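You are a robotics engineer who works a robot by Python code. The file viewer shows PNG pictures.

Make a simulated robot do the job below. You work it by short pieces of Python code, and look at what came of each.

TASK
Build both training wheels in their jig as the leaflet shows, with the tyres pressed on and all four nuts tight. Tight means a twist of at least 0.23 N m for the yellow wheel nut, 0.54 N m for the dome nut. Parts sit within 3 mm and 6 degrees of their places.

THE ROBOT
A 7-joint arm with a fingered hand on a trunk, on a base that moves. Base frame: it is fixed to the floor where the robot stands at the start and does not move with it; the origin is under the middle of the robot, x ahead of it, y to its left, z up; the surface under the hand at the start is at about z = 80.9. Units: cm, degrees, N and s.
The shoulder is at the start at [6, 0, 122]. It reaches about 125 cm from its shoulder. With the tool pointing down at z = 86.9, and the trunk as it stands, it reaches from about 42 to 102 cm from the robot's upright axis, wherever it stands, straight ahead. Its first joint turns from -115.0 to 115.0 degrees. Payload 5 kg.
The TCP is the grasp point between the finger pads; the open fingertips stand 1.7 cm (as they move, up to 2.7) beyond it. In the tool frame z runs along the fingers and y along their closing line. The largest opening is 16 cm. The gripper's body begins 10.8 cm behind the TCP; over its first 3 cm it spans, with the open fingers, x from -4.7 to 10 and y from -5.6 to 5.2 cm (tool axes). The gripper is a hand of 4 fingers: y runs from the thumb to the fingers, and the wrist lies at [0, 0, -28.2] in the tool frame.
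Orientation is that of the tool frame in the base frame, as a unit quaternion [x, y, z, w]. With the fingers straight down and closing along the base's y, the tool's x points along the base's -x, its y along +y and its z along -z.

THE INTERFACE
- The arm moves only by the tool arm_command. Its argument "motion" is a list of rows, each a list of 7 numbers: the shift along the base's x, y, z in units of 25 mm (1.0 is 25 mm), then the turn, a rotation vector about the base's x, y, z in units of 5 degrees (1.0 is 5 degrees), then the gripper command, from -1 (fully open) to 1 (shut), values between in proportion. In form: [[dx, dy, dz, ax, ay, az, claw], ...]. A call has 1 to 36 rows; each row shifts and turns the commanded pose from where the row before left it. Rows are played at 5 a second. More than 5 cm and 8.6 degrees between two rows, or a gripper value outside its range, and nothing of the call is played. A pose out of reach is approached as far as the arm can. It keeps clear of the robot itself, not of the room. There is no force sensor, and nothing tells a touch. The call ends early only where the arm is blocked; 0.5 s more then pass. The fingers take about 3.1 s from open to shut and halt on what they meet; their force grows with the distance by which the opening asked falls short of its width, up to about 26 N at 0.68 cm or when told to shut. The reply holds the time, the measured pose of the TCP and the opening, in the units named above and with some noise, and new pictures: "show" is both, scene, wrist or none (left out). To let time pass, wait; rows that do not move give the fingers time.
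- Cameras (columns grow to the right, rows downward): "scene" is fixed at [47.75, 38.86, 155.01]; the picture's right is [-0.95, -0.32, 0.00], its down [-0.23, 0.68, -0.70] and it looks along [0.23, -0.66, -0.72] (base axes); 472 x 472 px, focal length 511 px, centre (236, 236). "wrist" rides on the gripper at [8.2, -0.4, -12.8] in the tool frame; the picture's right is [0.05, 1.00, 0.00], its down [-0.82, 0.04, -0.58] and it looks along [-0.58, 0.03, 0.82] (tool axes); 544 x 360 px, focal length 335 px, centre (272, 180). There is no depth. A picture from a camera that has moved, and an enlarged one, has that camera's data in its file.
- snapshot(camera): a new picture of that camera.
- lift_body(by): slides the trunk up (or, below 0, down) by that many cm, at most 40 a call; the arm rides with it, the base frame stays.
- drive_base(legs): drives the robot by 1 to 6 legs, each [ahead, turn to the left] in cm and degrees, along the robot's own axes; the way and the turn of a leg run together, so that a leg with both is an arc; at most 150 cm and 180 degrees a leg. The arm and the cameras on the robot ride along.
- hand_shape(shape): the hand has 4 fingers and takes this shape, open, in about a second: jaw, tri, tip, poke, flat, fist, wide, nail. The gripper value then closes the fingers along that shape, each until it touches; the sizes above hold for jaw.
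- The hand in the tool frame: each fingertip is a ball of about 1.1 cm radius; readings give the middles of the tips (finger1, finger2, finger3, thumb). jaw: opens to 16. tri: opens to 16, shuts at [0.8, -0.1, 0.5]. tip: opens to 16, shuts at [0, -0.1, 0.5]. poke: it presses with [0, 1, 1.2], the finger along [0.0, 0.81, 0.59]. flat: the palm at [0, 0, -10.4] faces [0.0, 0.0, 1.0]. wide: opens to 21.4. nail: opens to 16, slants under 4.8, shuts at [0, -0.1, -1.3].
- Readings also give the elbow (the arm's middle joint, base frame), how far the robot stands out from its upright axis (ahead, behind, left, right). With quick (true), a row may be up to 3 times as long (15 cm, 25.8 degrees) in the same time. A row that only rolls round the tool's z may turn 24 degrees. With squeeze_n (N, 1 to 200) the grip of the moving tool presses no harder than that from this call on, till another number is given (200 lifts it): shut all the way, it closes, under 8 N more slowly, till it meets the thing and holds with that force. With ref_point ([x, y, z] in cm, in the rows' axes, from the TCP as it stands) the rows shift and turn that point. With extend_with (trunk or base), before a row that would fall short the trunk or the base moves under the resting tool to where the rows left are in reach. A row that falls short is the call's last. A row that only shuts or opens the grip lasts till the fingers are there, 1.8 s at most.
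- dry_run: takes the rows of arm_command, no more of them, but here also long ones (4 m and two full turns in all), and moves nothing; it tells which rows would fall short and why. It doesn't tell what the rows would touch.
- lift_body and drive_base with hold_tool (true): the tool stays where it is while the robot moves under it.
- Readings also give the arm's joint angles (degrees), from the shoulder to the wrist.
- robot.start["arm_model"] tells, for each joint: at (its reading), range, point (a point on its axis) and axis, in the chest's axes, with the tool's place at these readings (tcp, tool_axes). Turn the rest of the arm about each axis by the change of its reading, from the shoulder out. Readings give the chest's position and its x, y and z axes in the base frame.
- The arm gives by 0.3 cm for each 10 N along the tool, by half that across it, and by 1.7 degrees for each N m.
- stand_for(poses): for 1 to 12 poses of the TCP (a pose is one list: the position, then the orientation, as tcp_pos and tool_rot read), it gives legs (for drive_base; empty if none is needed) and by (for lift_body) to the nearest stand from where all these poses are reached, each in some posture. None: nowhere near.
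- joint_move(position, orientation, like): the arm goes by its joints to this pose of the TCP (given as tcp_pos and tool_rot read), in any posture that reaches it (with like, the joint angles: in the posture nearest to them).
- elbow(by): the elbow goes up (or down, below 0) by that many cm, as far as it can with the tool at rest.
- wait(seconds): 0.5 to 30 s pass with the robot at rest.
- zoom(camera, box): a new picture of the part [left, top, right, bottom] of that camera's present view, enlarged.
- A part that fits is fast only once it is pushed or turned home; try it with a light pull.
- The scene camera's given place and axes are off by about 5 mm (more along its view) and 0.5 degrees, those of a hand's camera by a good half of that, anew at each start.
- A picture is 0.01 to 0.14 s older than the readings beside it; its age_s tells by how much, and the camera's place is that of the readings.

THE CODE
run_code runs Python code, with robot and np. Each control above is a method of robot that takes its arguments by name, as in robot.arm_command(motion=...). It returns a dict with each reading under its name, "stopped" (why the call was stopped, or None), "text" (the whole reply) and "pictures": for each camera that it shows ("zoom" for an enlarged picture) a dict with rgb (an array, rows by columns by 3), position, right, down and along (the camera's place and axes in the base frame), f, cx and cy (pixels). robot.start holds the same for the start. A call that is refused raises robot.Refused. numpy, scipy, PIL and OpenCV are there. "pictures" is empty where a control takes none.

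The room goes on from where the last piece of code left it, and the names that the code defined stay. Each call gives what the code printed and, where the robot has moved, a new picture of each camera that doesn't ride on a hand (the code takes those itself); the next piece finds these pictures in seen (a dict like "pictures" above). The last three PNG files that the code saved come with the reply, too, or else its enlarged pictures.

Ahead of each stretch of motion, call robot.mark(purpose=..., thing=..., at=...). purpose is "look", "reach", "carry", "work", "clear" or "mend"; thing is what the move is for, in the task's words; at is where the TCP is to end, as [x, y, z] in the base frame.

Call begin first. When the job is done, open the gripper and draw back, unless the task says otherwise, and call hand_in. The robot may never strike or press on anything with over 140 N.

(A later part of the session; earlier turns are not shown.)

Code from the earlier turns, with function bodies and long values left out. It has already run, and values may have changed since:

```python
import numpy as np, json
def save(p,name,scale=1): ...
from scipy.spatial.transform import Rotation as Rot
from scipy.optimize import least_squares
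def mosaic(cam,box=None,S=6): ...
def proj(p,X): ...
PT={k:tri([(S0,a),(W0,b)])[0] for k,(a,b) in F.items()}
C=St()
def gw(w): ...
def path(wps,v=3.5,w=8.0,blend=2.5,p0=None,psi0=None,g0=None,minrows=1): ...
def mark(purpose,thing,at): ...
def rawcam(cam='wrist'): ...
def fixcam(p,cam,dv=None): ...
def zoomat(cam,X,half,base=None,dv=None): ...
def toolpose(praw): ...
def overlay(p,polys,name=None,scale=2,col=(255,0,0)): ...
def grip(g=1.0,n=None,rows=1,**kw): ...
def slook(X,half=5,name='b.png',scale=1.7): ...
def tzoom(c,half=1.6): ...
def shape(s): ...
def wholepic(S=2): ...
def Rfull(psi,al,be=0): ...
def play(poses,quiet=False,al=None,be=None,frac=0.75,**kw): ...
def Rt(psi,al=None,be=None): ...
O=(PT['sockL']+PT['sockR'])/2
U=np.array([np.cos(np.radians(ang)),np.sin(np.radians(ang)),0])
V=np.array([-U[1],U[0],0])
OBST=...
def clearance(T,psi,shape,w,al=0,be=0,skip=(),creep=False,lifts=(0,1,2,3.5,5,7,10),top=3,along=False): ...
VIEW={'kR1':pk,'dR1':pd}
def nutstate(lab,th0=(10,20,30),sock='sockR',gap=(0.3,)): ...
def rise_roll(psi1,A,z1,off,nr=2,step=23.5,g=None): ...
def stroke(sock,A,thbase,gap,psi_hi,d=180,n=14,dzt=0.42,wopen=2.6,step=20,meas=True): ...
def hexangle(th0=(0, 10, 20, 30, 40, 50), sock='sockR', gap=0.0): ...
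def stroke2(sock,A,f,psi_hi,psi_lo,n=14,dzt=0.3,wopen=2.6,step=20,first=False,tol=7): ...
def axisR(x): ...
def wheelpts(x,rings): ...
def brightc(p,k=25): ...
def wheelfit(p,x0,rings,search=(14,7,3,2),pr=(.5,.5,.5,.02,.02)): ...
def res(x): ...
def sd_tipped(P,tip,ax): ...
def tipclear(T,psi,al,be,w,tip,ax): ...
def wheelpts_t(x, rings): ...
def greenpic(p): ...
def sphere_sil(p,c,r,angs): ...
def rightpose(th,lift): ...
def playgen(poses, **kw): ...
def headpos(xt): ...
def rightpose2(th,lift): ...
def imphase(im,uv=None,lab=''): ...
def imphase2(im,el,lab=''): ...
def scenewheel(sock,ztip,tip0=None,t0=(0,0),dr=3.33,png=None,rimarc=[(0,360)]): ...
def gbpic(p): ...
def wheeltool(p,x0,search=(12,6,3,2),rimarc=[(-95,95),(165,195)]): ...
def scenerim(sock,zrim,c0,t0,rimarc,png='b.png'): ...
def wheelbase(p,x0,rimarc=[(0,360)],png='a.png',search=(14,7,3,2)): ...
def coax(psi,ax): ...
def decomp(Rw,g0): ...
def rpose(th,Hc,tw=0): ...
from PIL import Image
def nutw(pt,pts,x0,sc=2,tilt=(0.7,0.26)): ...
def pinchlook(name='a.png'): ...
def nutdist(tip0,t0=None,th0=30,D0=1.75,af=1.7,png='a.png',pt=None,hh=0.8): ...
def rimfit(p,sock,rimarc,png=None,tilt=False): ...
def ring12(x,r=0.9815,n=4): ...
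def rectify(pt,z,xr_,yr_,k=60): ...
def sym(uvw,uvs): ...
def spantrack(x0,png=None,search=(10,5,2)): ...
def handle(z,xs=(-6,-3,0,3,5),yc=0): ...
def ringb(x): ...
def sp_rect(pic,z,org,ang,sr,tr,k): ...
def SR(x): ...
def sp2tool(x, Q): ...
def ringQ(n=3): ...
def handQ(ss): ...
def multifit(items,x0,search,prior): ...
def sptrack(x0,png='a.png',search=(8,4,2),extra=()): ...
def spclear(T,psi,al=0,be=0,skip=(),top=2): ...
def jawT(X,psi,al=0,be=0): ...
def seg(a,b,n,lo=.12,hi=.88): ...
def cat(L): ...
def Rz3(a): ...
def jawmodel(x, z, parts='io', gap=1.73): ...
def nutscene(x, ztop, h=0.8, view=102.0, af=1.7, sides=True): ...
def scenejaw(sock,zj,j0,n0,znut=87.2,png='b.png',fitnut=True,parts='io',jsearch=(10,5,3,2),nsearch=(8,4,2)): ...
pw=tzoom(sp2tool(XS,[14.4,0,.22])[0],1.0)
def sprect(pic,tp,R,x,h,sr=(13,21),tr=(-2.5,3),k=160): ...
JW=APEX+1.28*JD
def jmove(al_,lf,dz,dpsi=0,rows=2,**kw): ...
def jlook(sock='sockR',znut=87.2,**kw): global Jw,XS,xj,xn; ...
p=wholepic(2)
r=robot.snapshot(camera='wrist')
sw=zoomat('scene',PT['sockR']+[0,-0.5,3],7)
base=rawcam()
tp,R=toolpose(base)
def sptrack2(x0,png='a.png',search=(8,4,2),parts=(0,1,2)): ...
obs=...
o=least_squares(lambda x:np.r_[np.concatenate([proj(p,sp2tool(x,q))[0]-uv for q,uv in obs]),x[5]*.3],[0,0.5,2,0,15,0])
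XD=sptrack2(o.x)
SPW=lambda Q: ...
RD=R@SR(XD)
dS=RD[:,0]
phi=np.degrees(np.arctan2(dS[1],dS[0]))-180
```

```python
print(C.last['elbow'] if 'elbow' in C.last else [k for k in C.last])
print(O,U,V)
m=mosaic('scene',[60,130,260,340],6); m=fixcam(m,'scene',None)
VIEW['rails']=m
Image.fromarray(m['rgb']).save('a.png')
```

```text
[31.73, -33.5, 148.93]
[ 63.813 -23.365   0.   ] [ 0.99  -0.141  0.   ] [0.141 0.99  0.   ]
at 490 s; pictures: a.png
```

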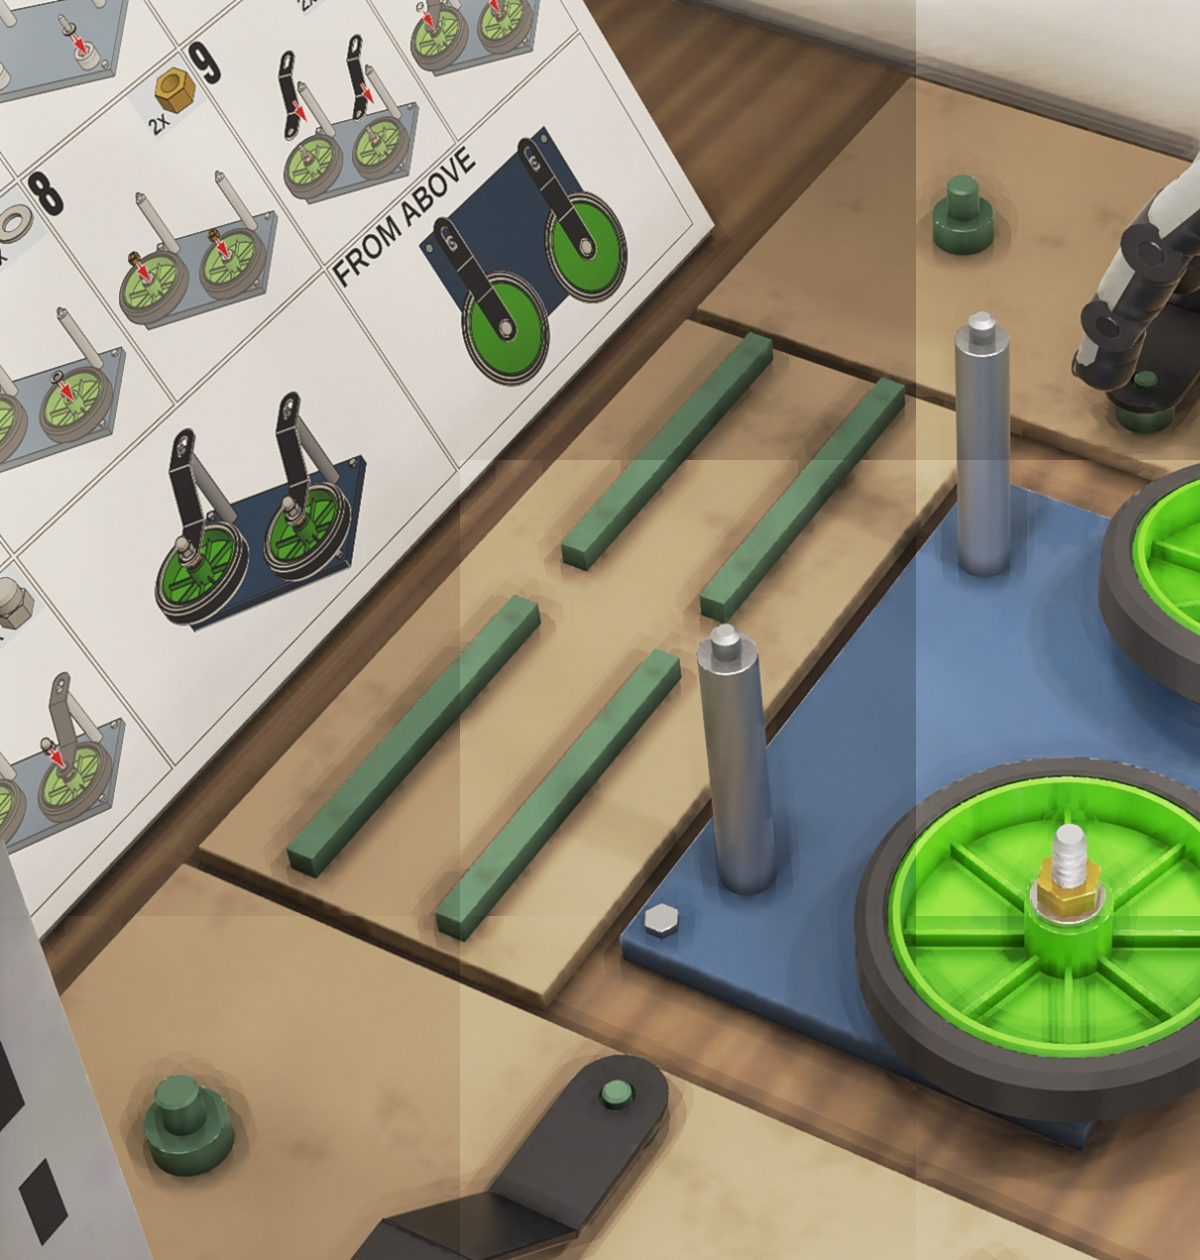

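```python
SPD={s_:SPW([s_,0,0])[0] for s_ in (0,7.4,18.8)}
psiJ=phi+180; beJ=-11
Tg=SPD[7.4]-Rt(psiJ,0,beJ)@np.array([-0.09,-0.1,0.5]); print(Tg,psiJ)
Tup=np.r_[61.85,-42.6,92.0]
mark('mend','spanner',Tg)
play(path([(np.r_[C.p[:2],88],None,gw(3)),(Tup,None,gw(8))],v=1.8,blend=1))
shape('jaw')
n=12; wt=np.ones(n); wt[0]=.5; wt[-1]=.5; ts=np.cumsum(wt)/wt.sum(); p0=C.psi
rows=[(Tup,p0+(psiJ-p0)*t,gw(3.2)) for t in ts]
play(rows)
T1=Tg-Rt(psiJ,0,beJ)[:,2]*3.6
print(clearance(T1,psiJ,'jaw',3.2,0,beJ,skip=('yL','yR'),lifts=(0,)))
play(path([(T1,psiJ,gw(3.2))],v=1.2,minrows=4),al=0,be=beJ,frac=1)
p=wholepic(2); save(p,'a.png',1); print(C.last['elbow'],C.last['fingertips'])
```

```text
[ 61.761 -43.239  84.524] 85.0080667529966
t=491.6 cmd=[ 61.85 -42.6   92.  ] psi=-99.1 err=[-0.24  0.38 -0.17] dpsi=0.02 tilt=[-0.15  0.17] w=3.22 j=[57.7, 49.2, 28.8, 97.5, -33.1, 42.2, -2.9] 
t=495.5 cmd=[ 61.85 -42.6   92.  ] psi=85.0 err=[-0.34  0.36  0.02] dpsi=0.05 tilt=[-0.  0.] w=3.26 j=[76.7, 65.3, 61.4, 97.6, -65.8, 60.9, -167.0] 
[(1.33, 'wall', 'cam'), (2.99, 'slpR', 'outer'), (3.19, 'wheelR', 'outer')]
t=497.6 cmd=[ 61.702 -43.923  88.058] psi=85.0 err=[-0.022  1.973  2.882] dpsi=0.37 tilt=[ 3.07 -0.12] w=3.25 j=[77.4, 67.5, 61.8, 95.5, -63.7, 61.5, -170.4] STOP stopped in row 4: the arm was blocked; the commanded pose is now the measured one
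t: 497.6
tcp_pos: [61.68, -41.95, 90.94]
tool_rot: [-0.678, 0.735, 0.019, 0.019]
width: 3.25
shape: jaw
fingertips: [[2.97, 2.71, 0.63], [-0.02, 2.74, 0.6], [-3.06, 2.72, 0.62], [0.01, -2.9, 0.49]]
joint angles: [77.4, 67.5, 61.8, 95.5, -63.7, 61.5, -170.4]
elbow: [20.09, -45.06, 139.11]
joints allow a turn about the tool's z of: [360.0, 0.0]
trunk travel left (down, up): [-57.4, 41.6]
robot x, y, heading: [-0.14, -0.16, 0.2]
stands out: [69.9, 31.0, 35.0, 53.9]
chest position: [0.03, 0.39, 122.02]
chest axes: [[1.0, 0.0017, 0.0002], [-0.0017, 1.0, -0.0041], [-0.0002, 0.0041, 1.0]]
stopped in row 4: the arm was blocked; the commanded pose is now the measured one
Traceback (most recent call last):
  File "code288", line 13, in <module>
    play(path([(T1,psiJ,gw(3.2))],v=1.2,minrows=4),al=0,be=beJ,frac=1)
    ~~~~^^^^^^^^^^^^^^^^^^^^^^^^^^^^^^^^^^^^^^^^^^^^^^^^^^^^^^^^^^^^^^
  File "code94", line 14, in play
    if r['stopped']: print(r['text']); raise RuntimeError('stopped')
                                       ^^^^^^^^^^^^^^^^^^^^^^^^^^^^^
RuntimeError: stopped
at 498 s; pictures: scene
```

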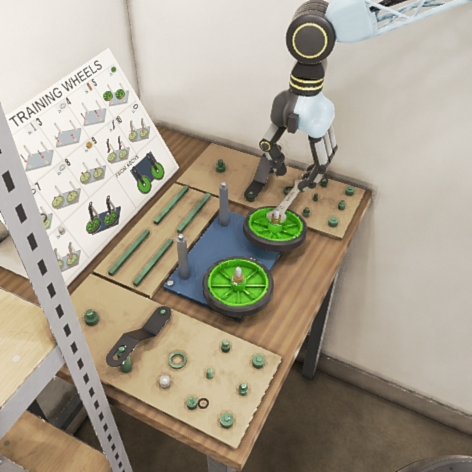

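```python
r=C.last
v=decomp(Rot.from_quat(r['tool_rot']),[85,0,-3]); print(v)
C.p=np.array(r['tcp_pos'],float); C.psi,C.al,C.be=v
def wallgap(r): e=np.array(r['elbow']); return round(float((e-O)@V+34.62),1)
print(wallgap(r))
s=slook(np.r_[61,-44,110],22,'b.png',2)
s=slook(PT['sockR']+[-1,-8,3],13,'a.png',2)
print(robot.start['arm_model'])
```

```text
[85.38  -0.124 -3.076]
7.0
{'at': [47.15, 18.89, 24.53, 109.71, -9.64, 53.38, -108.01], 'range': [[-112.0, 112.0], [-18.0, 155.0], [-147.0, 147.0], [2.0, 147.0], [-164.0, 164.0], [-115.0, 115.0], [-172.0, 172.0]], 'point': [[5.99, 0.0, -9.99], [5.99, 0.01, 0.01], [9.29, -3.55, 14.18], [20.82, -13.35, 45.97], [34.27, -18.48, 40.59], [58.19, -26.26, 21.91], [58.19, -26.26, 14.91]], 'axis': [[0.0001, 0.0, -1.0], [0.7332, 0.68, 0.0], [0.2201, -0.2373, 0.9462], [0.3999, 0.9067, 0.1344], [0.7634, -0.2483, -0.5963], [0.3093, 0.951, 0.0], [0.0001, -0.0001, -1.0]], 'slides': [False, False, False, False, False, False, False], 'tcp': [58.2, -26.27, -6.27], 'tool_axes': [[-1.0, 0.0001, -0.0001], [0.0001, 1.0, -0.0001], [0.0001, -0.0001, -1.0]]}
at 498 s; pictures: b.png, a.png
```

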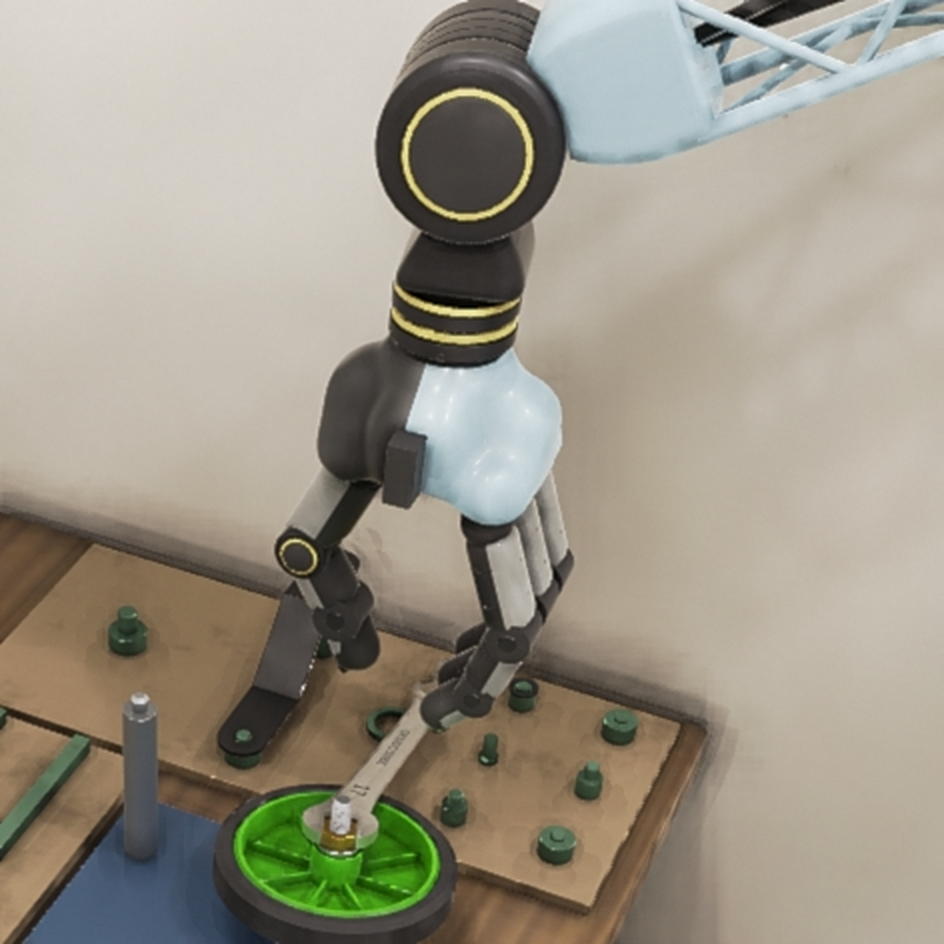

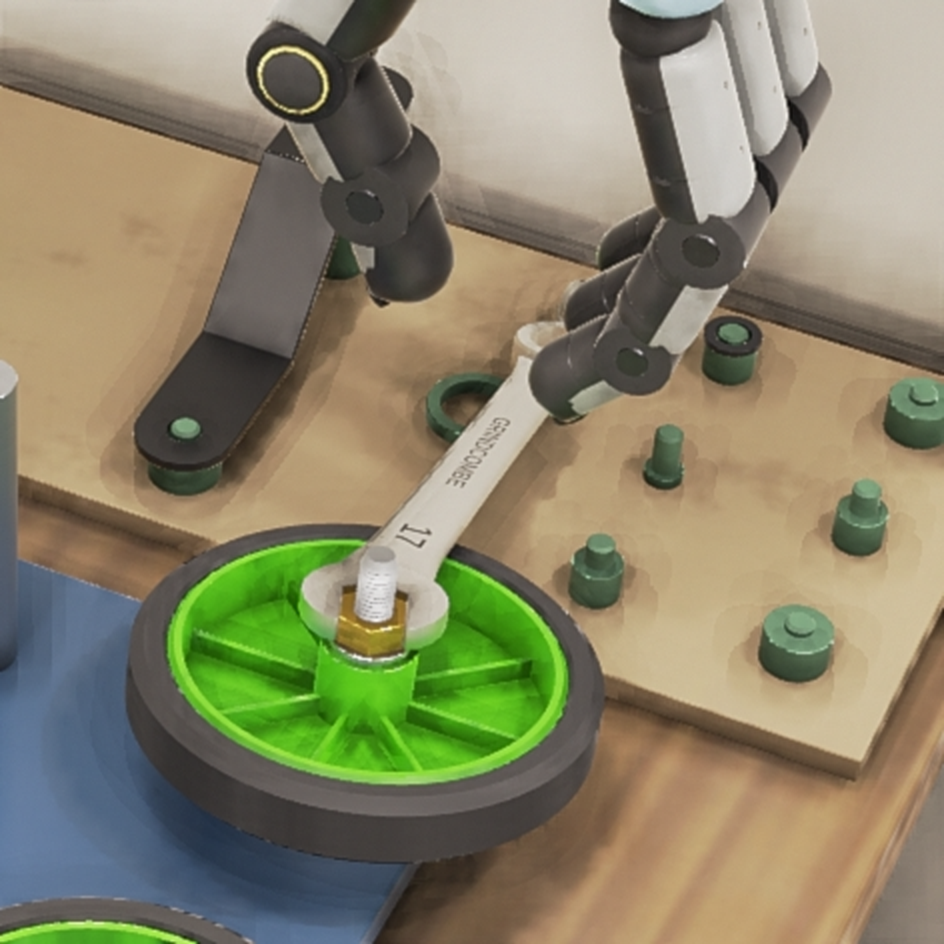

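```python
def rollposes(dpsi,n,g=None,p1=None):
    R0=Rfull(C.psi,C.al,C.be); wt=np.ones(n); wt[0]=.5; wt[-1]=.5; ts=np.cumsum(wt)/wt.sum(); out=[]; p1=C.p if p1 is None else p1
    for t in ts:
        Rw=R0*Rot.from_rotvec([0,0,-np.radians(dpsi*t)]); v=decomp(Rw,[C.psi+dpsi*t,0,0]); out.append((C.p+(p1-C.p)*t,v[0],v[1],v[2],C.g if g is None else g))
    return out
psiJ=phi; beJ=10.5
playgen(rollposes(psiJ-C.psi,11)); print(C.psi,C.al,C.be,'elbow',wallgap(C.last))
Tg=SPD[7.4]-Rt(psiJ,0,beJ)@np.array([-0.09,-0.1,0.5]); T1=Tg-Rt(psiJ,0,beJ)[:,2]*3.0; T1[1]+=0.3
print(T1,clearance(T1,psiJ,'jaw',3.2,0,beJ,skip=('yL','yR'),lifts=(0,)))
```

```text
t=499.2 cmd=[ 61.68 -41.95  90.94] psi=-95.0 err=[ 0.05 -0.48 -0.13] dpsi=178.83 tilt=[ 2.83 -0.23] w=3.25 j=[76.0, 65.2, 58.7, 95.7, -61.1, 58.8, -170.0] STOP stopped in row 2: the arm was blocked; the commanded pose is now the measured one
t: 499.2
tcp_pos: [61.73, -42.43, 90.81]
tool_rot: [-0.668, 0.744, 0.017, 0.018]
width: 3.25
shape: jaw
fingertips: [[2.97, 2.71, 0.63], [-0.02, 2.74, 0.6], [-3.06, 2.72, 0.62], [0.01, -2.9, 0.49]]
joint angles: [76.0, 65.2, 58.7, 95.7, -61.1, 58.8, -170.0]
elbow: [20.91, -44.08, 141.11]
joints allow a turn about the tool's z of: [360.0, 0.0]
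trunk travel left (down, up): [-57.6, 41.4]
robot x, y, heading: [-0.13, -0.16, 0.2]
stands out: [69.9, 31.0, 35.0, 54.0]
chest position: [-0.04, 0.07, 122.09]
chest axes: [[1.0, 0.0012, 0.0002], [-0.0012, 1.0, -0.0003], [-0.0002, 0.0003, 1.0]]
stopped in row 2: the arm was blocked; the commanded pose is now the measured one
Traceback (most recent call last):
  File "code290", line 7, in <module>
    playgen(rollposes(psiJ-C.psi,11)); print(C.psi,C.al,C.be,'elbow',wallgap(C.last))
    ~~~~~~~^^^^^^^^^^^^^^^^^^^^^^^^^^
  File "code212", line 15, in playgen
    if r['stopped']: print(r['text']); raise RuntimeError('stopped')
                                       ^^^^^^^^^^^^^^^^^^^^^^^^^^^^^
RuntimeError: stopped
at 499 s; pictures: scene
```

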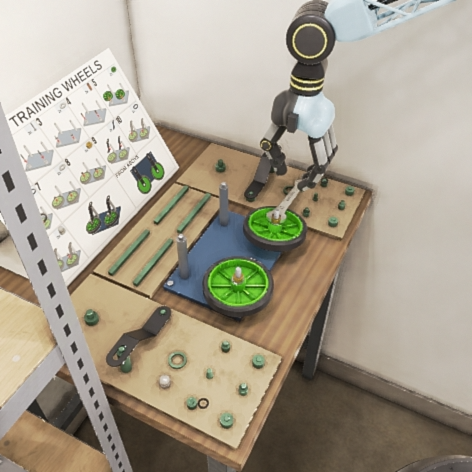

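```python
r=C.last
v=decomp(Rot.from_quat(r['tool_rot']),[85,0,-3]); print(v)
C.p=np.array(r['tcp_pos'],float); C.psi,C.al,C.be=v
print({k:robot.start[k] for k in ('chest position','chest axes','elbow','stands out','robot x, y, heading')})
rows=[[0,0.3,0.1,0,0,-1.2,C.g]]*4
print(robot.dry_run(motion=rows)['text'])
s=robot.zoom(camera='scene',box=[272,0,472,200])['pictures']['zoom']; save(s,'a.png',2)
w=rawcam(); save(w,'b.png',1.8)
```

```text
[83.838 -0.072 -2.836]
{'chest position': [0.03, -0.02, 122.03], 'chest axes': [[1.0, 0.0, -0.0001], [0.0, 1.0, 0.0], [0.0001, 0.0, 1.0]], 'elbow': [20.85, -13.34, 168.1], 'stands out': [64.5, 31.0, 35.0, 37.1], 'robot x, y, heading': [-0.15, -0.16, 0.1]}
every row is in reach
fingertips at the last pose, as now bent (base frame): [[57.9, -40.7, 91.1], [59.4, -38.1, 91.3], [60.9, -35.5, 91.4], [64.2, -40.9, 91.5]]
at 499 s; pictures: scene, a.png, b.png
```

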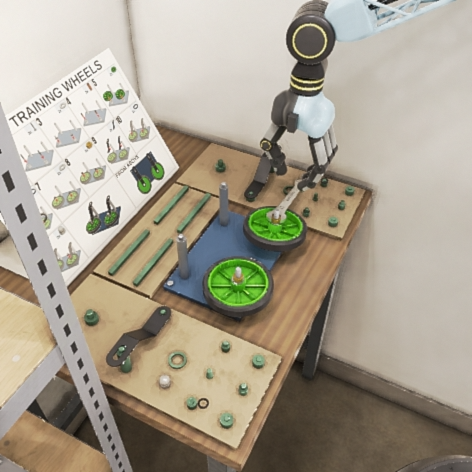

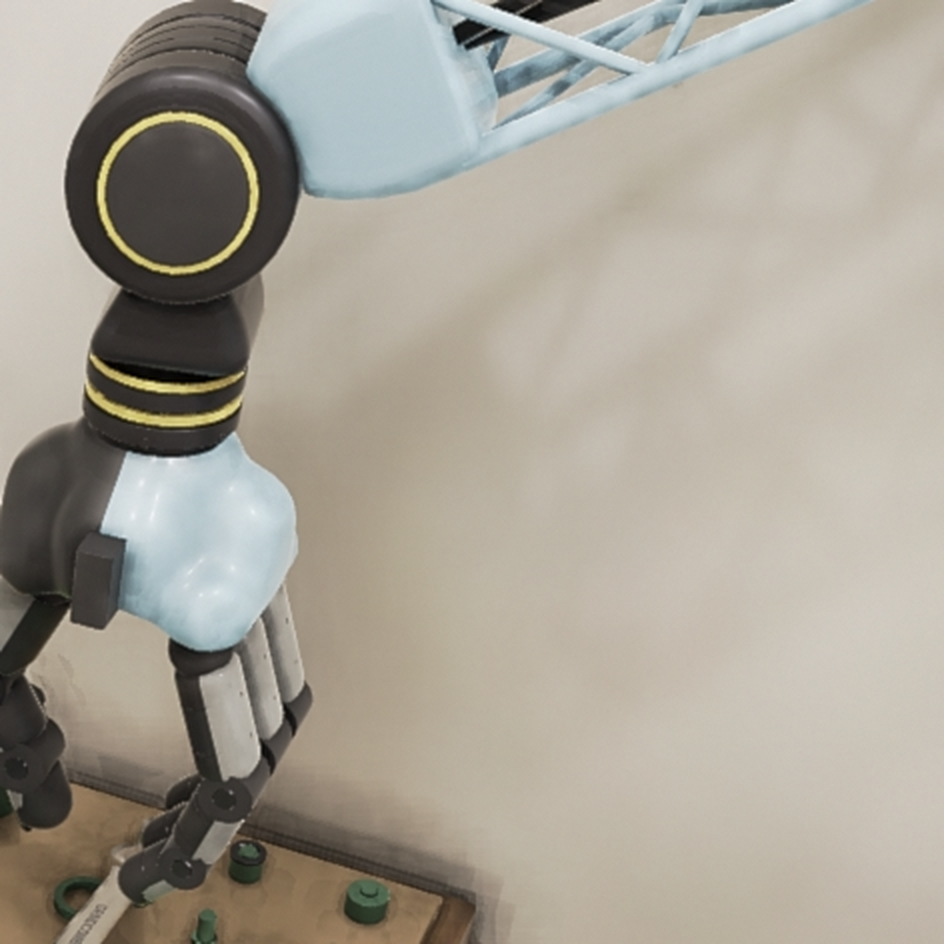

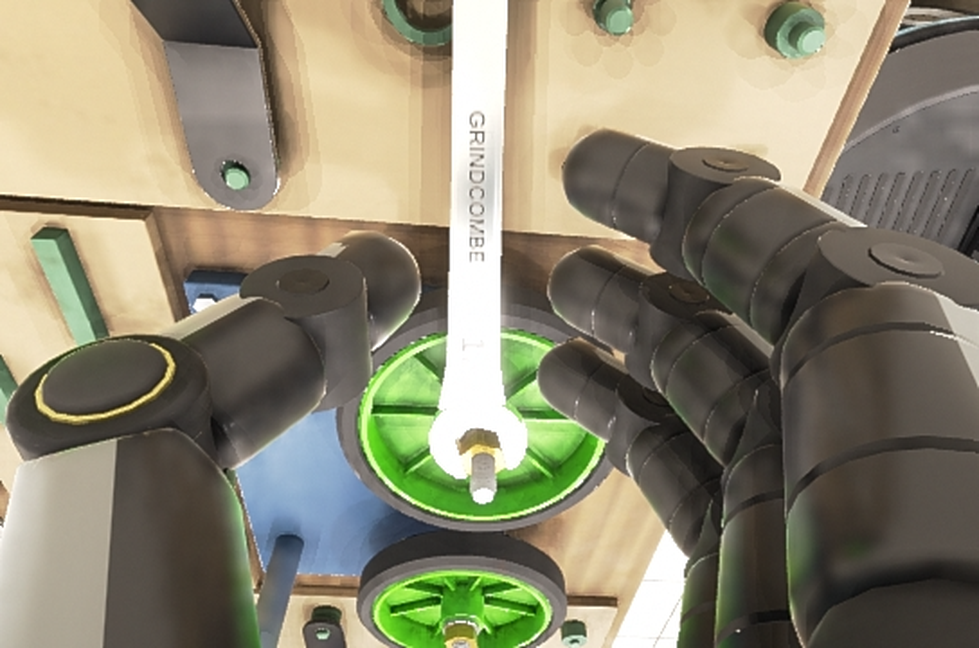

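```python
base=rawcam(); tp_,R_=toolpose(base)
pz=tzoom(R_.T@(np.array([62.5,-31.9,87.2])-tp_),2.2); save(pz,'a.png',2); VIEW['jawR']=(pz,tp_,R_)
def stat(r=None):
    r=r or C.last; print('  elbow',r['elbow'],'wall gap',wallgap(r),'chest',r['chest position'],'out',r['stands out'])
mark('mend','spanner',Tg)
play([(C.p+np.array([0,0.75,0.25])*k,C.psi-d,C.g) for k,d in ((1,2),(2,7),(3,14),(4,22))],al=0,be=0,frac=1)
stat()
```

```text
t=500.6 cmd=[ 61.73 -39.43  91.81] psi=61.8 err=[-0.1  -0.01 -0.13] dpsi=-0.24 tilt=[-0.04 -0.16] w=3.25 j=[72.2, 59.5, 54.1, 100.3, -59.6, 53.8, -143.8] 
  elbow [22.79, -40.81, 145.41] wall gap 11.5 chest [-0.06, -0.07, 122.03] out [69.6, 31.0, 35.0, 50.3]
at 501 s; pictures: scene, a.png
```

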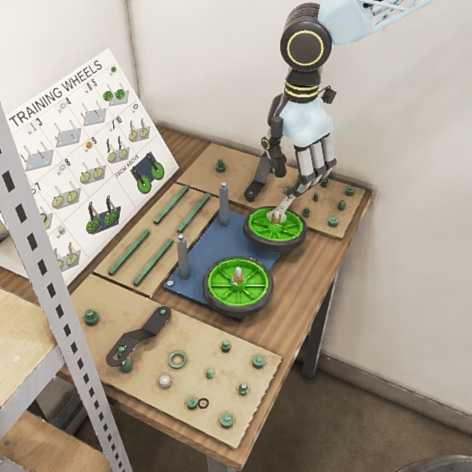

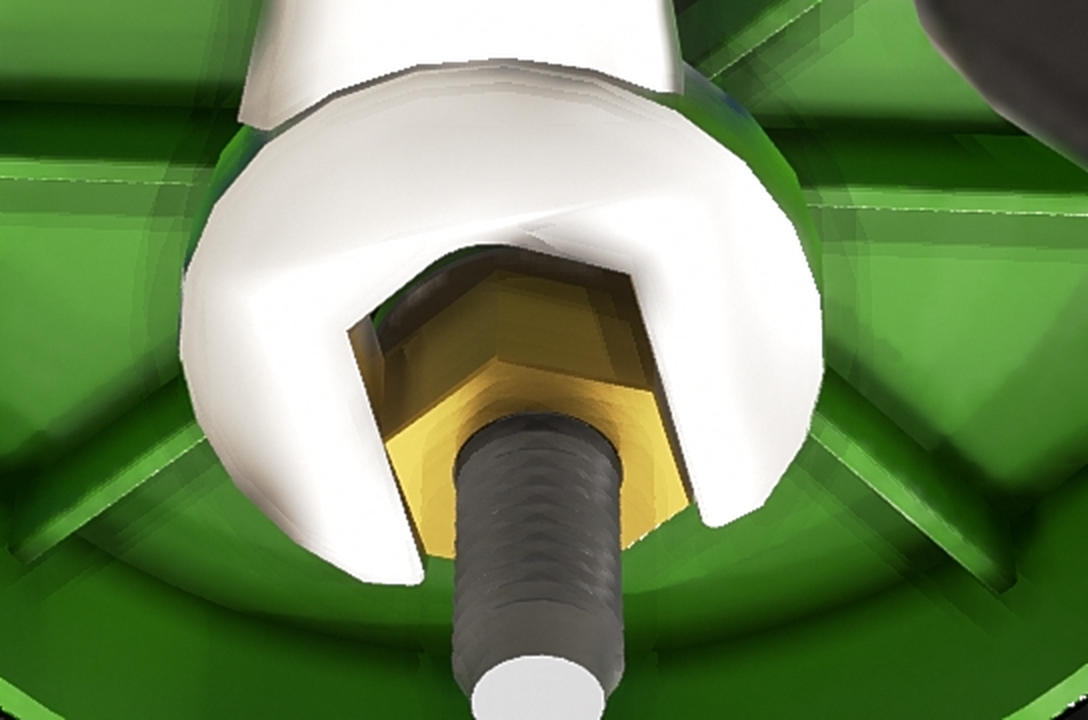

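```python
T1=np.r_[61.85,-42.6,88.2]
ps=path([(np.r_[61.8,-41.0,91.2],-55,gw(3.2)),(T1,psiJ,gw(3.2))],v=1.0,w=8.2,blend=1)
n=len(ps); gen=[(q,a,0,7.0*max(0,(k+1-(n-7))/7),g) for k,(q,a,g) in enumerate(ps)]
print([clearance(q,a,'jaw',3.2,al_,be_,skip=('yL','yR'),lifts=(0,),top=1)[0][0] for q,a,al_,be_,g in gen])
playgen(gen); stat()
p=wholepic(2); save(p,'a.png',1)
base=rawcam(); tp2,R2=toolpose(base)
def xs_from_world(tp2,R2,Pw,Rw):
    Rr=R2.T@Rw; e=Rot.from_matrix(Rr).as_euler('ZYX',degrees=True); return np.r_[R2.T@(Pw-tp2),e]
x0=xs_from_world(tp2,R2,SPW([9.25,0,0])[0],RD); print(x0)
XD2=sptrack2(x0,png='b.png',search=(20,8,4,2),parts=(0,2))
```

```text
[3.08, 2.97, 2.98, 3.05, 3.21, 3.46, 3.81, 4.01, 3.97, 3.92, 3.85, 3.65, 3.55, 3.54, 3.43, 3.21, 2.72, 2.29, 2.08, 2.11, 2.19]
t=505.2 cmd=[ 61.85 -42.6   88.2 ] psi=-95.0 err=[-0.09  0.08  0.08] dpsi=-0.04 tilt=[ 6.87 -0.38] w=3.25 j=[57.9, 53.7, 26.5, 93.1, -23.2, 43.0, -17.7] 
  elbow [30.26, -34.84, 148.49] wall gap 18.5 chest [-0.05, -0.04, 122.07] out [69.5, 31.0, 35.0, 52.1]
[0.634 0.08  3.681 0.02  8.81  1.713]
spanner [0.464 0.216 4.088 0.611 8.419 0.434] rms 0.33 jaw [ 9.948 -0.071  2.682]
at 505 s; pictures: scene, a.png, b.png
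```

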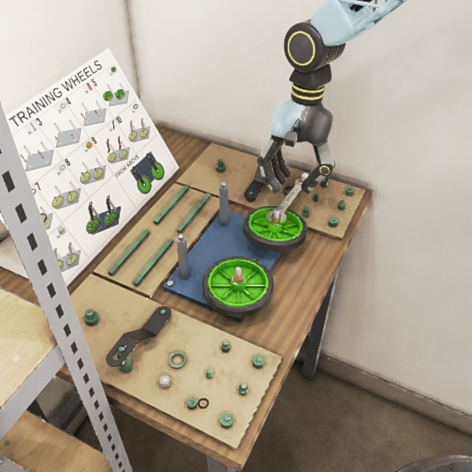

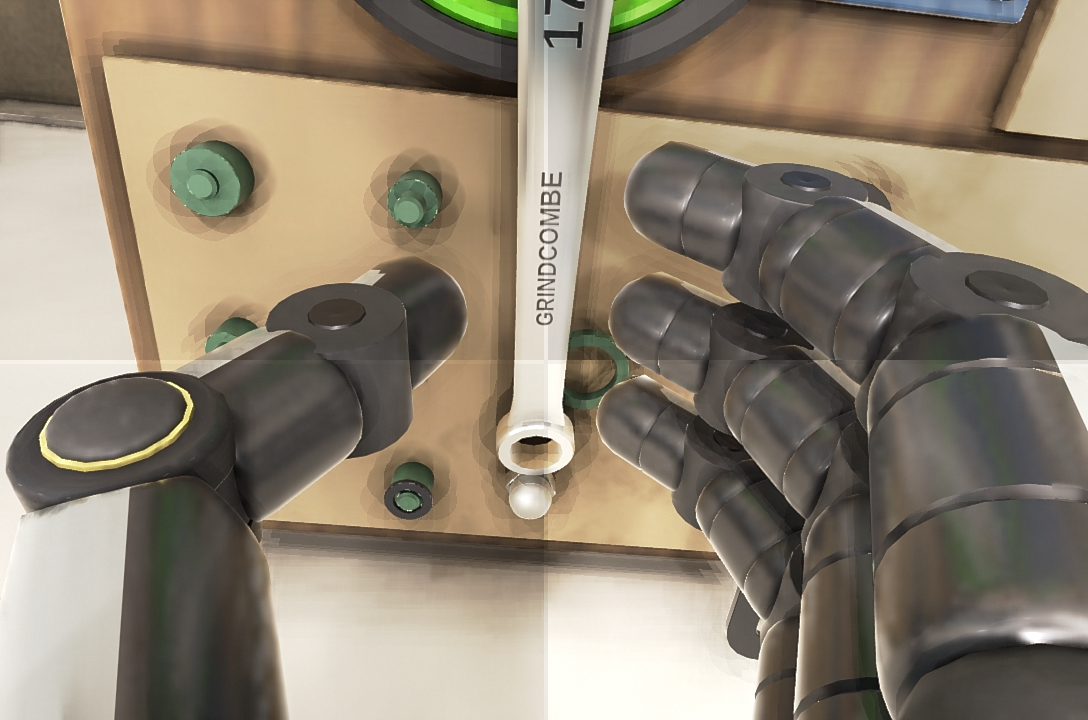

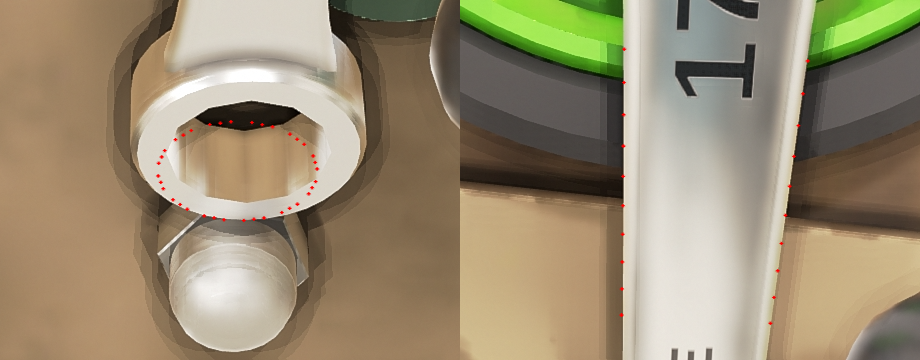

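```python
Xref=np.array([0.013,-0.211,-0.348,0.079,0.598,-2.043])
def backproj(pic,x,uv,h=0.33):
    o=least_squares(lambda q:proj(pic,sp2tool(x,[q[0],q[1],h]))[0]-np.array(uv)/2,[14,0]); return np.r_[o.x,h]
G=[[(649,400),(684,401)],[(684,401),(675,592)],[(675,592),(640,590)],[(397,454),(645,465)],[(641,521),(443,511)],[(401,140),(398,347)],[(439,347),(398,347)],[(690,256),(689,313)],[(441,200),(439,347)]]
GQ=cat([seg(backproj(pw,Xref,a),backproj(pw,Xref,b),2 if np.hypot(a[0]-b[0],a[1]-b[1])<80 else 4,.25,.75) for a,b in G]); print(GQ[0][::4].round(2))
def sptrack3(x0,png='a.png',search=(8,4,2),parts=(0,1,2),pw_=(1,1,1,.1,.1,.3),s1=(3.45,4.8),s2=(11.6,14.45)):
    x0=np.array(x0,float); items=[]
    for i,(c,hf,Q) in enumerate((((0,0,.55),2.0,ringQ()),((np.mean(s1),0,0),1.7,handQ(np.linspace(*s1,5))),((13.3,0,0),1.9,cat([handQ(np.linspace(*s2,10)),GQ])))):
        if i in parts: items.append((tzoom(sp2tool(x0,c)[0],hf),(lambda x,Q=Q:(sp2tool(x,Q[0]),sp2tool(x,Q[1])))))
    x,rms=multifit(items,x0,search,lambda x:(x-x0)*np.array(pw_))
    print('spanner',x.round(3),'rms',round(rms,2),'jaw',sp2tool(x,JW)[0].round(3))
    if png: Image.fromarray(np.vstack([np.hstack([overlay(p_,[m(x)[0]],None,1)[:,40:500] for p_,m in items])])).save(png)
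    return x
def spinit(pic,obs,x0):
    o=least_squares(lambda x:np.r_[np.concatenate([proj(pic,sp2tool(x,q))[0]-uv for q,uv in obs]),x[5]*.3],x0); print(o.x.round(2),np.abs(o.fun).max().round(1)); return o.x
x0=spinit(p,[((0,0,.55),(535,452)),((0,1.42,.5),(497,450)),((0,-1.42,.5),(574,451)),((13.79,-.38,.33),(581,50)),((10.85,.27,.33),(543,171)),((10.85,-.25,.33),(562,172))],x0)
XD2=sptrack3(x0,png='b.png',parts=(0,2),search=(12,6,3,2))
for s_ in (0,7.4,18.8): print(s_,sp2tool(XD2,[s_,0,0])[0].round(2),(tp2+R2@sp2tool(XD2,[s_,0,0])[0]).round(2))
```

```text
[[14.36 -0.32  0.33]
 [14.04 -0.4   0.33]
 [14.17  0.24  0.33]
 [14.02 -0.15  0.33]
 [14.87  0.43  0.33]
 [14.46  0.34  0.33]
 [14.76  0.32  0.33]]
[0.72 0.24 4.28 0.16 8.13 1.52] 1.9
spanner [0.818 0.248 3.933 0.043 9.075 1.371] rms 0.26 jaw [10.281 -0.132  2.412]
0 [-8.32  0.24  5.39] [ 61.44 -49.95  81.77]
7.4 [-1.01  0.25  4.22] [ 62.06 -42.86  83.81]
18.8 [10.25  0.26  2.43] [ 63.02 -31.95  86.97]
at 505 s; pictures: b.png
```

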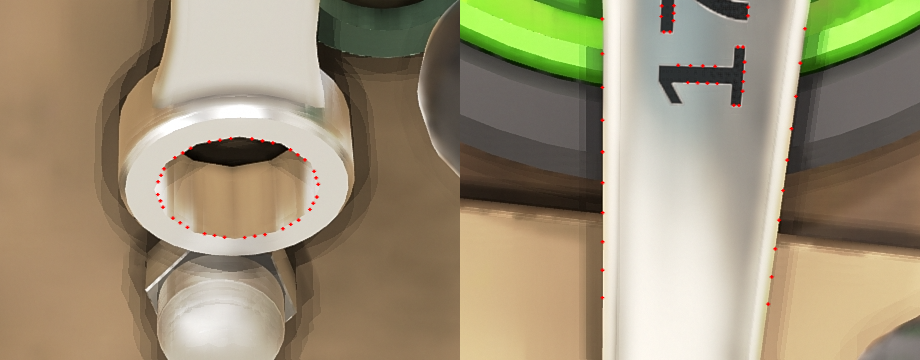

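```python
Xc=C.p+Rt(C.psi)@sp2tool(XD2,[7.35,0,0])[0]
beJ=13
Tg=Xc-Rt(psiJ,0,beJ)@np.array([-0.09,-0.05,0.45]); print(Tg,clearance(Tg,psiJ,'jaw',2.9,0,beJ,skip=('yL','yR'),along=True,lifts=(0,1,2),top=4))
T1=Tg-Rt(psiJ,0,beJ)[:,2]*1.8
gen=[((C.p+T1)/2,psiJ,0,9,gw(2.9)),(T1,psiJ,0,11.5,gw(2.9)),((T1+Tg)/2,psiJ,0,13,gw(2.9)),(T1*.15+Tg*.85,psiJ,0,13,gw(2.9)),(Tg,psiJ,0,13,gw(2.9))]
playgen(gen); stat()
XS=sptrack3([1.8,-0.05,0.35,0,3,1],png='a.png',parts=(0,2),search=(20,10,4,2))
for s_ in (4.35,7.35,10.35): print(s_,sp2tool(XS,[s_,0,0])[0].round(2))
print(C.last['fingertips'])
s=slook(PT['sockR']+[-1,-10,2],8,'b.png',2)
```

```text
[ 62.098 -43.172  84.329] [(0.35, 'pgR1', 'thumb'), (0.62, 'ringR', 'outer'), (0.63, 'wall', 'wrist'), (1.74, 'brR', 'outer')]
t=506.4 cmd=[ 62.098 -43.172  84.329] psi=-95.0 err=[-0.008 -0.088  0.061] dpsi=0.10 tilt=[12.38 -1.01] w=2.94 j=[61.0, 60.1, 29.3, 88.2, -21.7, 45.8, -22.0] 
  elbow [29.91, -38.72, 143.78] wall gap 14.6 chest [-0.04, 0.02, 121.99] out [69.7, 31.0, 35.0, 55.8]
spanner [ 3.018 -0.126 -0.173 -0.033 -0.506 -0.43 ] rms 0.01 jaw [12.602 -0.519 -0.086]
4.35 [-1.88 -0.12 -0.22]
7.35 [ 1.12 -0.13 -0.19]
10.35 [ 4.12 -0.13 -0.16]
[[2.96, 2.5, 0.62], [0.05, 2.55, 0.54], [-3.03, 2.49, 0.62], [0.03, -2.69, 0.42]]
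at 506 s; pictures: scene, a.png, b.png
```

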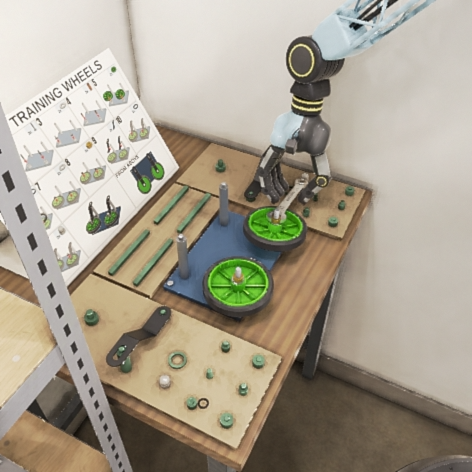

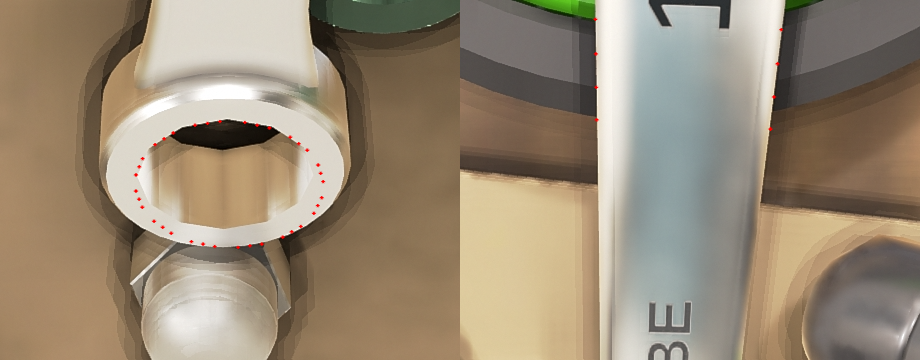

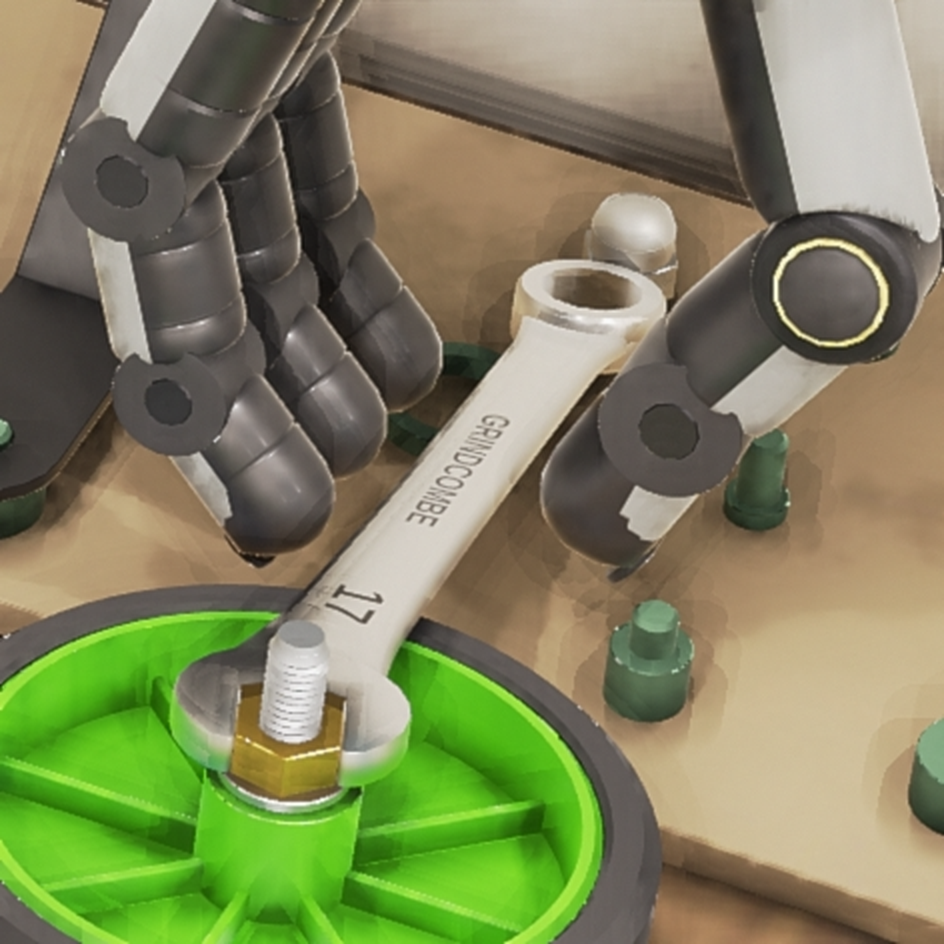

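```python
XS=sptrack3([1.8,-0.1,0.35,0,3,1],png='a.png',parts=(0,2),search=(7,4,2),s2=(11.3,14.0))
for s_ in (4.35,7.35,10.35): print(s_,sp2tool(XS,[s_,0,0])[0].round(2))
```

```text
spanner [ 1.757 -0.135  0.442  0.233  3.199  2.251] rms 0.04 jaw [11.327 -0.483 -0.108]
4.35 [-3.14 -0.15  0.72]
7.35 [-0.14 -0.14  0.55]
10.35 [ 2.86 -0.13  0.38]
at 506 s; pictures: a.png
```

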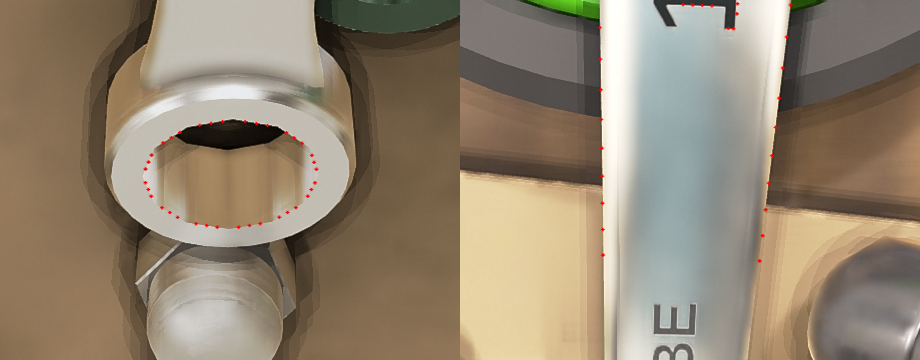

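```python
q=C.p+Rt(C.psi)@np.array([0,-0.07,0.1])
play([(q,C.psi,gw(2.3)),(q,C.psi,1.0),(q,C.psi,1.0)],squeeze_n=14); print(C.last['fingertips'])
XS=sptrack3(XS+[0,0.07,-0.1,0,0,0],png='a.png',parts=(0,2),search=(7,4,2),s2=(11.3,14.0))
s=slook(PT['sockR']+[-1,-8,2],8,'b.png',2)
p=wholepic(2); save(p,'c.png',1)
```

```text
t=508.1 cmd=[ 62.03  -43.144  84.231] psi=-95.0 err=[ 0.1   -0.186  0.459] dpsi=0.18 tilt=[12.6  -1.09] w=0.55 j=[61.3, 60.0, 29.5, 88.0, -21.5, 46.2, -22.3] 
[[3.06, 1.39, 0.67], [0.03, 1.49, 0.71], [-3.0, 1.32, 0.57], [0.04, -1.74, 0.37]]
spanner [ 1.758 -0.064  0.554  0.331  1.299  2.404] rms 0.11 jaw [11.342 -0.396  0.321]
at 509 s; pictures: scene, a.png, b.png, c.png
```

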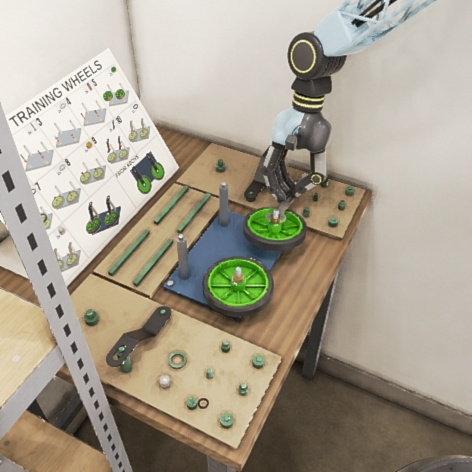

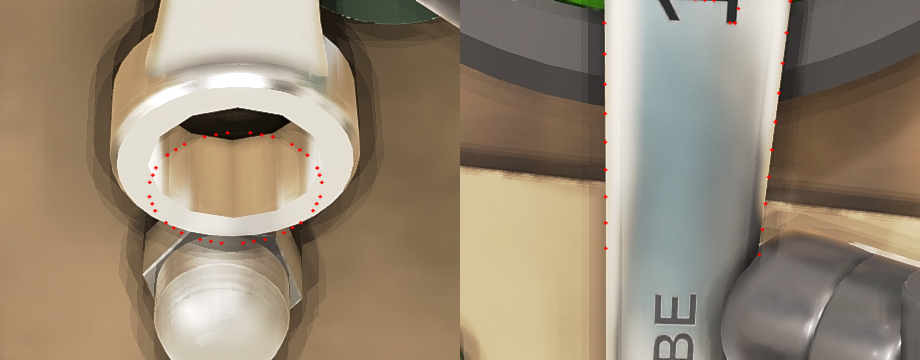

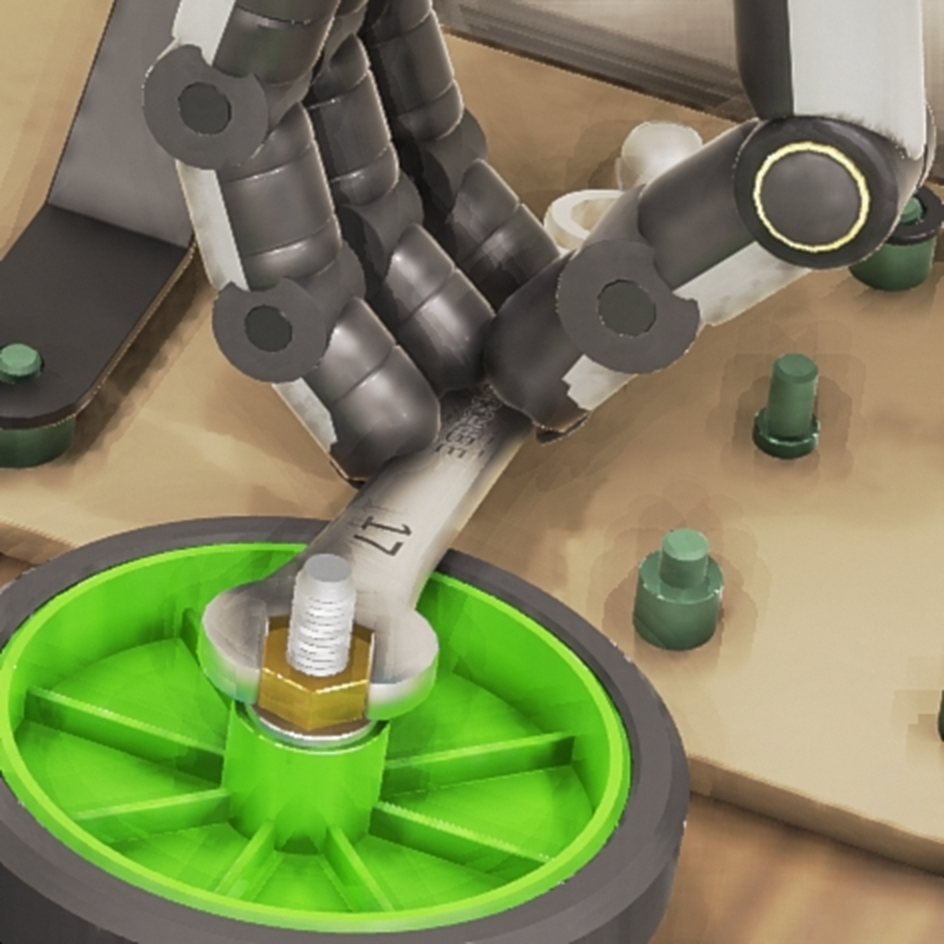

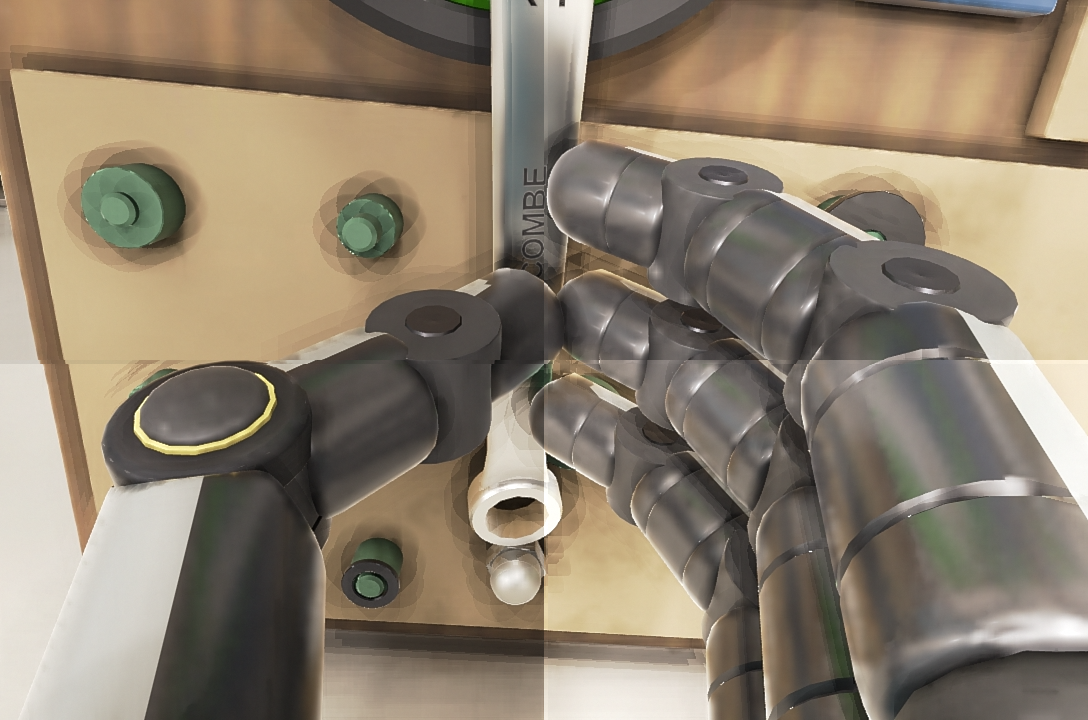

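```python
pA=tzoom([0,0,0.6],3)
grip(gw(2.9),14); stat()
XS=sptrack3([1.757,-0.065,0.35,0.233,3.199,2.2],png='a.png',parts=(0,2),search=(7,4,2),s2=(11.3,14.0))
for s_ in (4.35,7.35,10.35): print(s_,sp2tool(XS,[s_,0,0])[0].round(2))
pB=tzoom([0,0,0.6],3); Image.fromarray(np.hstack([pA['rgb'],pB['rgb']])).save('c.png')
s=slook(PT['sockR']+[-1,-8,2],8,'b.png',2)
```

```text
t=513.9 cmd=[ 62.03  -43.144  84.231] psi=-95.0 err=[ 0.03  -0.056  0.089] dpsi=0.18 tilt=[12.94 -0.95] w=2.86 j=[61.3, 60.3, 29.5, 88.0, -21.5, 46.1, -22.3] 
  tips [[3.02, 2.51, 0.76], [0.02, 2.49, 0.53], [-3.05, 2.38, 0.66], [-0.02, -2.72, 0.42]]
  elbow [29.54, -38.7, 143.29] wall gap 14.6 chest [-0.04, 0.02, 121.99] out [69.5, 31.0, 35.0, 56.0]
spanner [ 1.697 -0.127  0.571  0.213  2.828  2.374] rms 0.14 jaw [11.271 -0.478  0.082]
4.35 [-3.2  -0.14  0.81]
7.35 [-0.2  -0.13  0.66]
10.35 [ 2.8  -0.12  0.52]
at 514 s; pictures: scene, a.png, c.png, b.png
```

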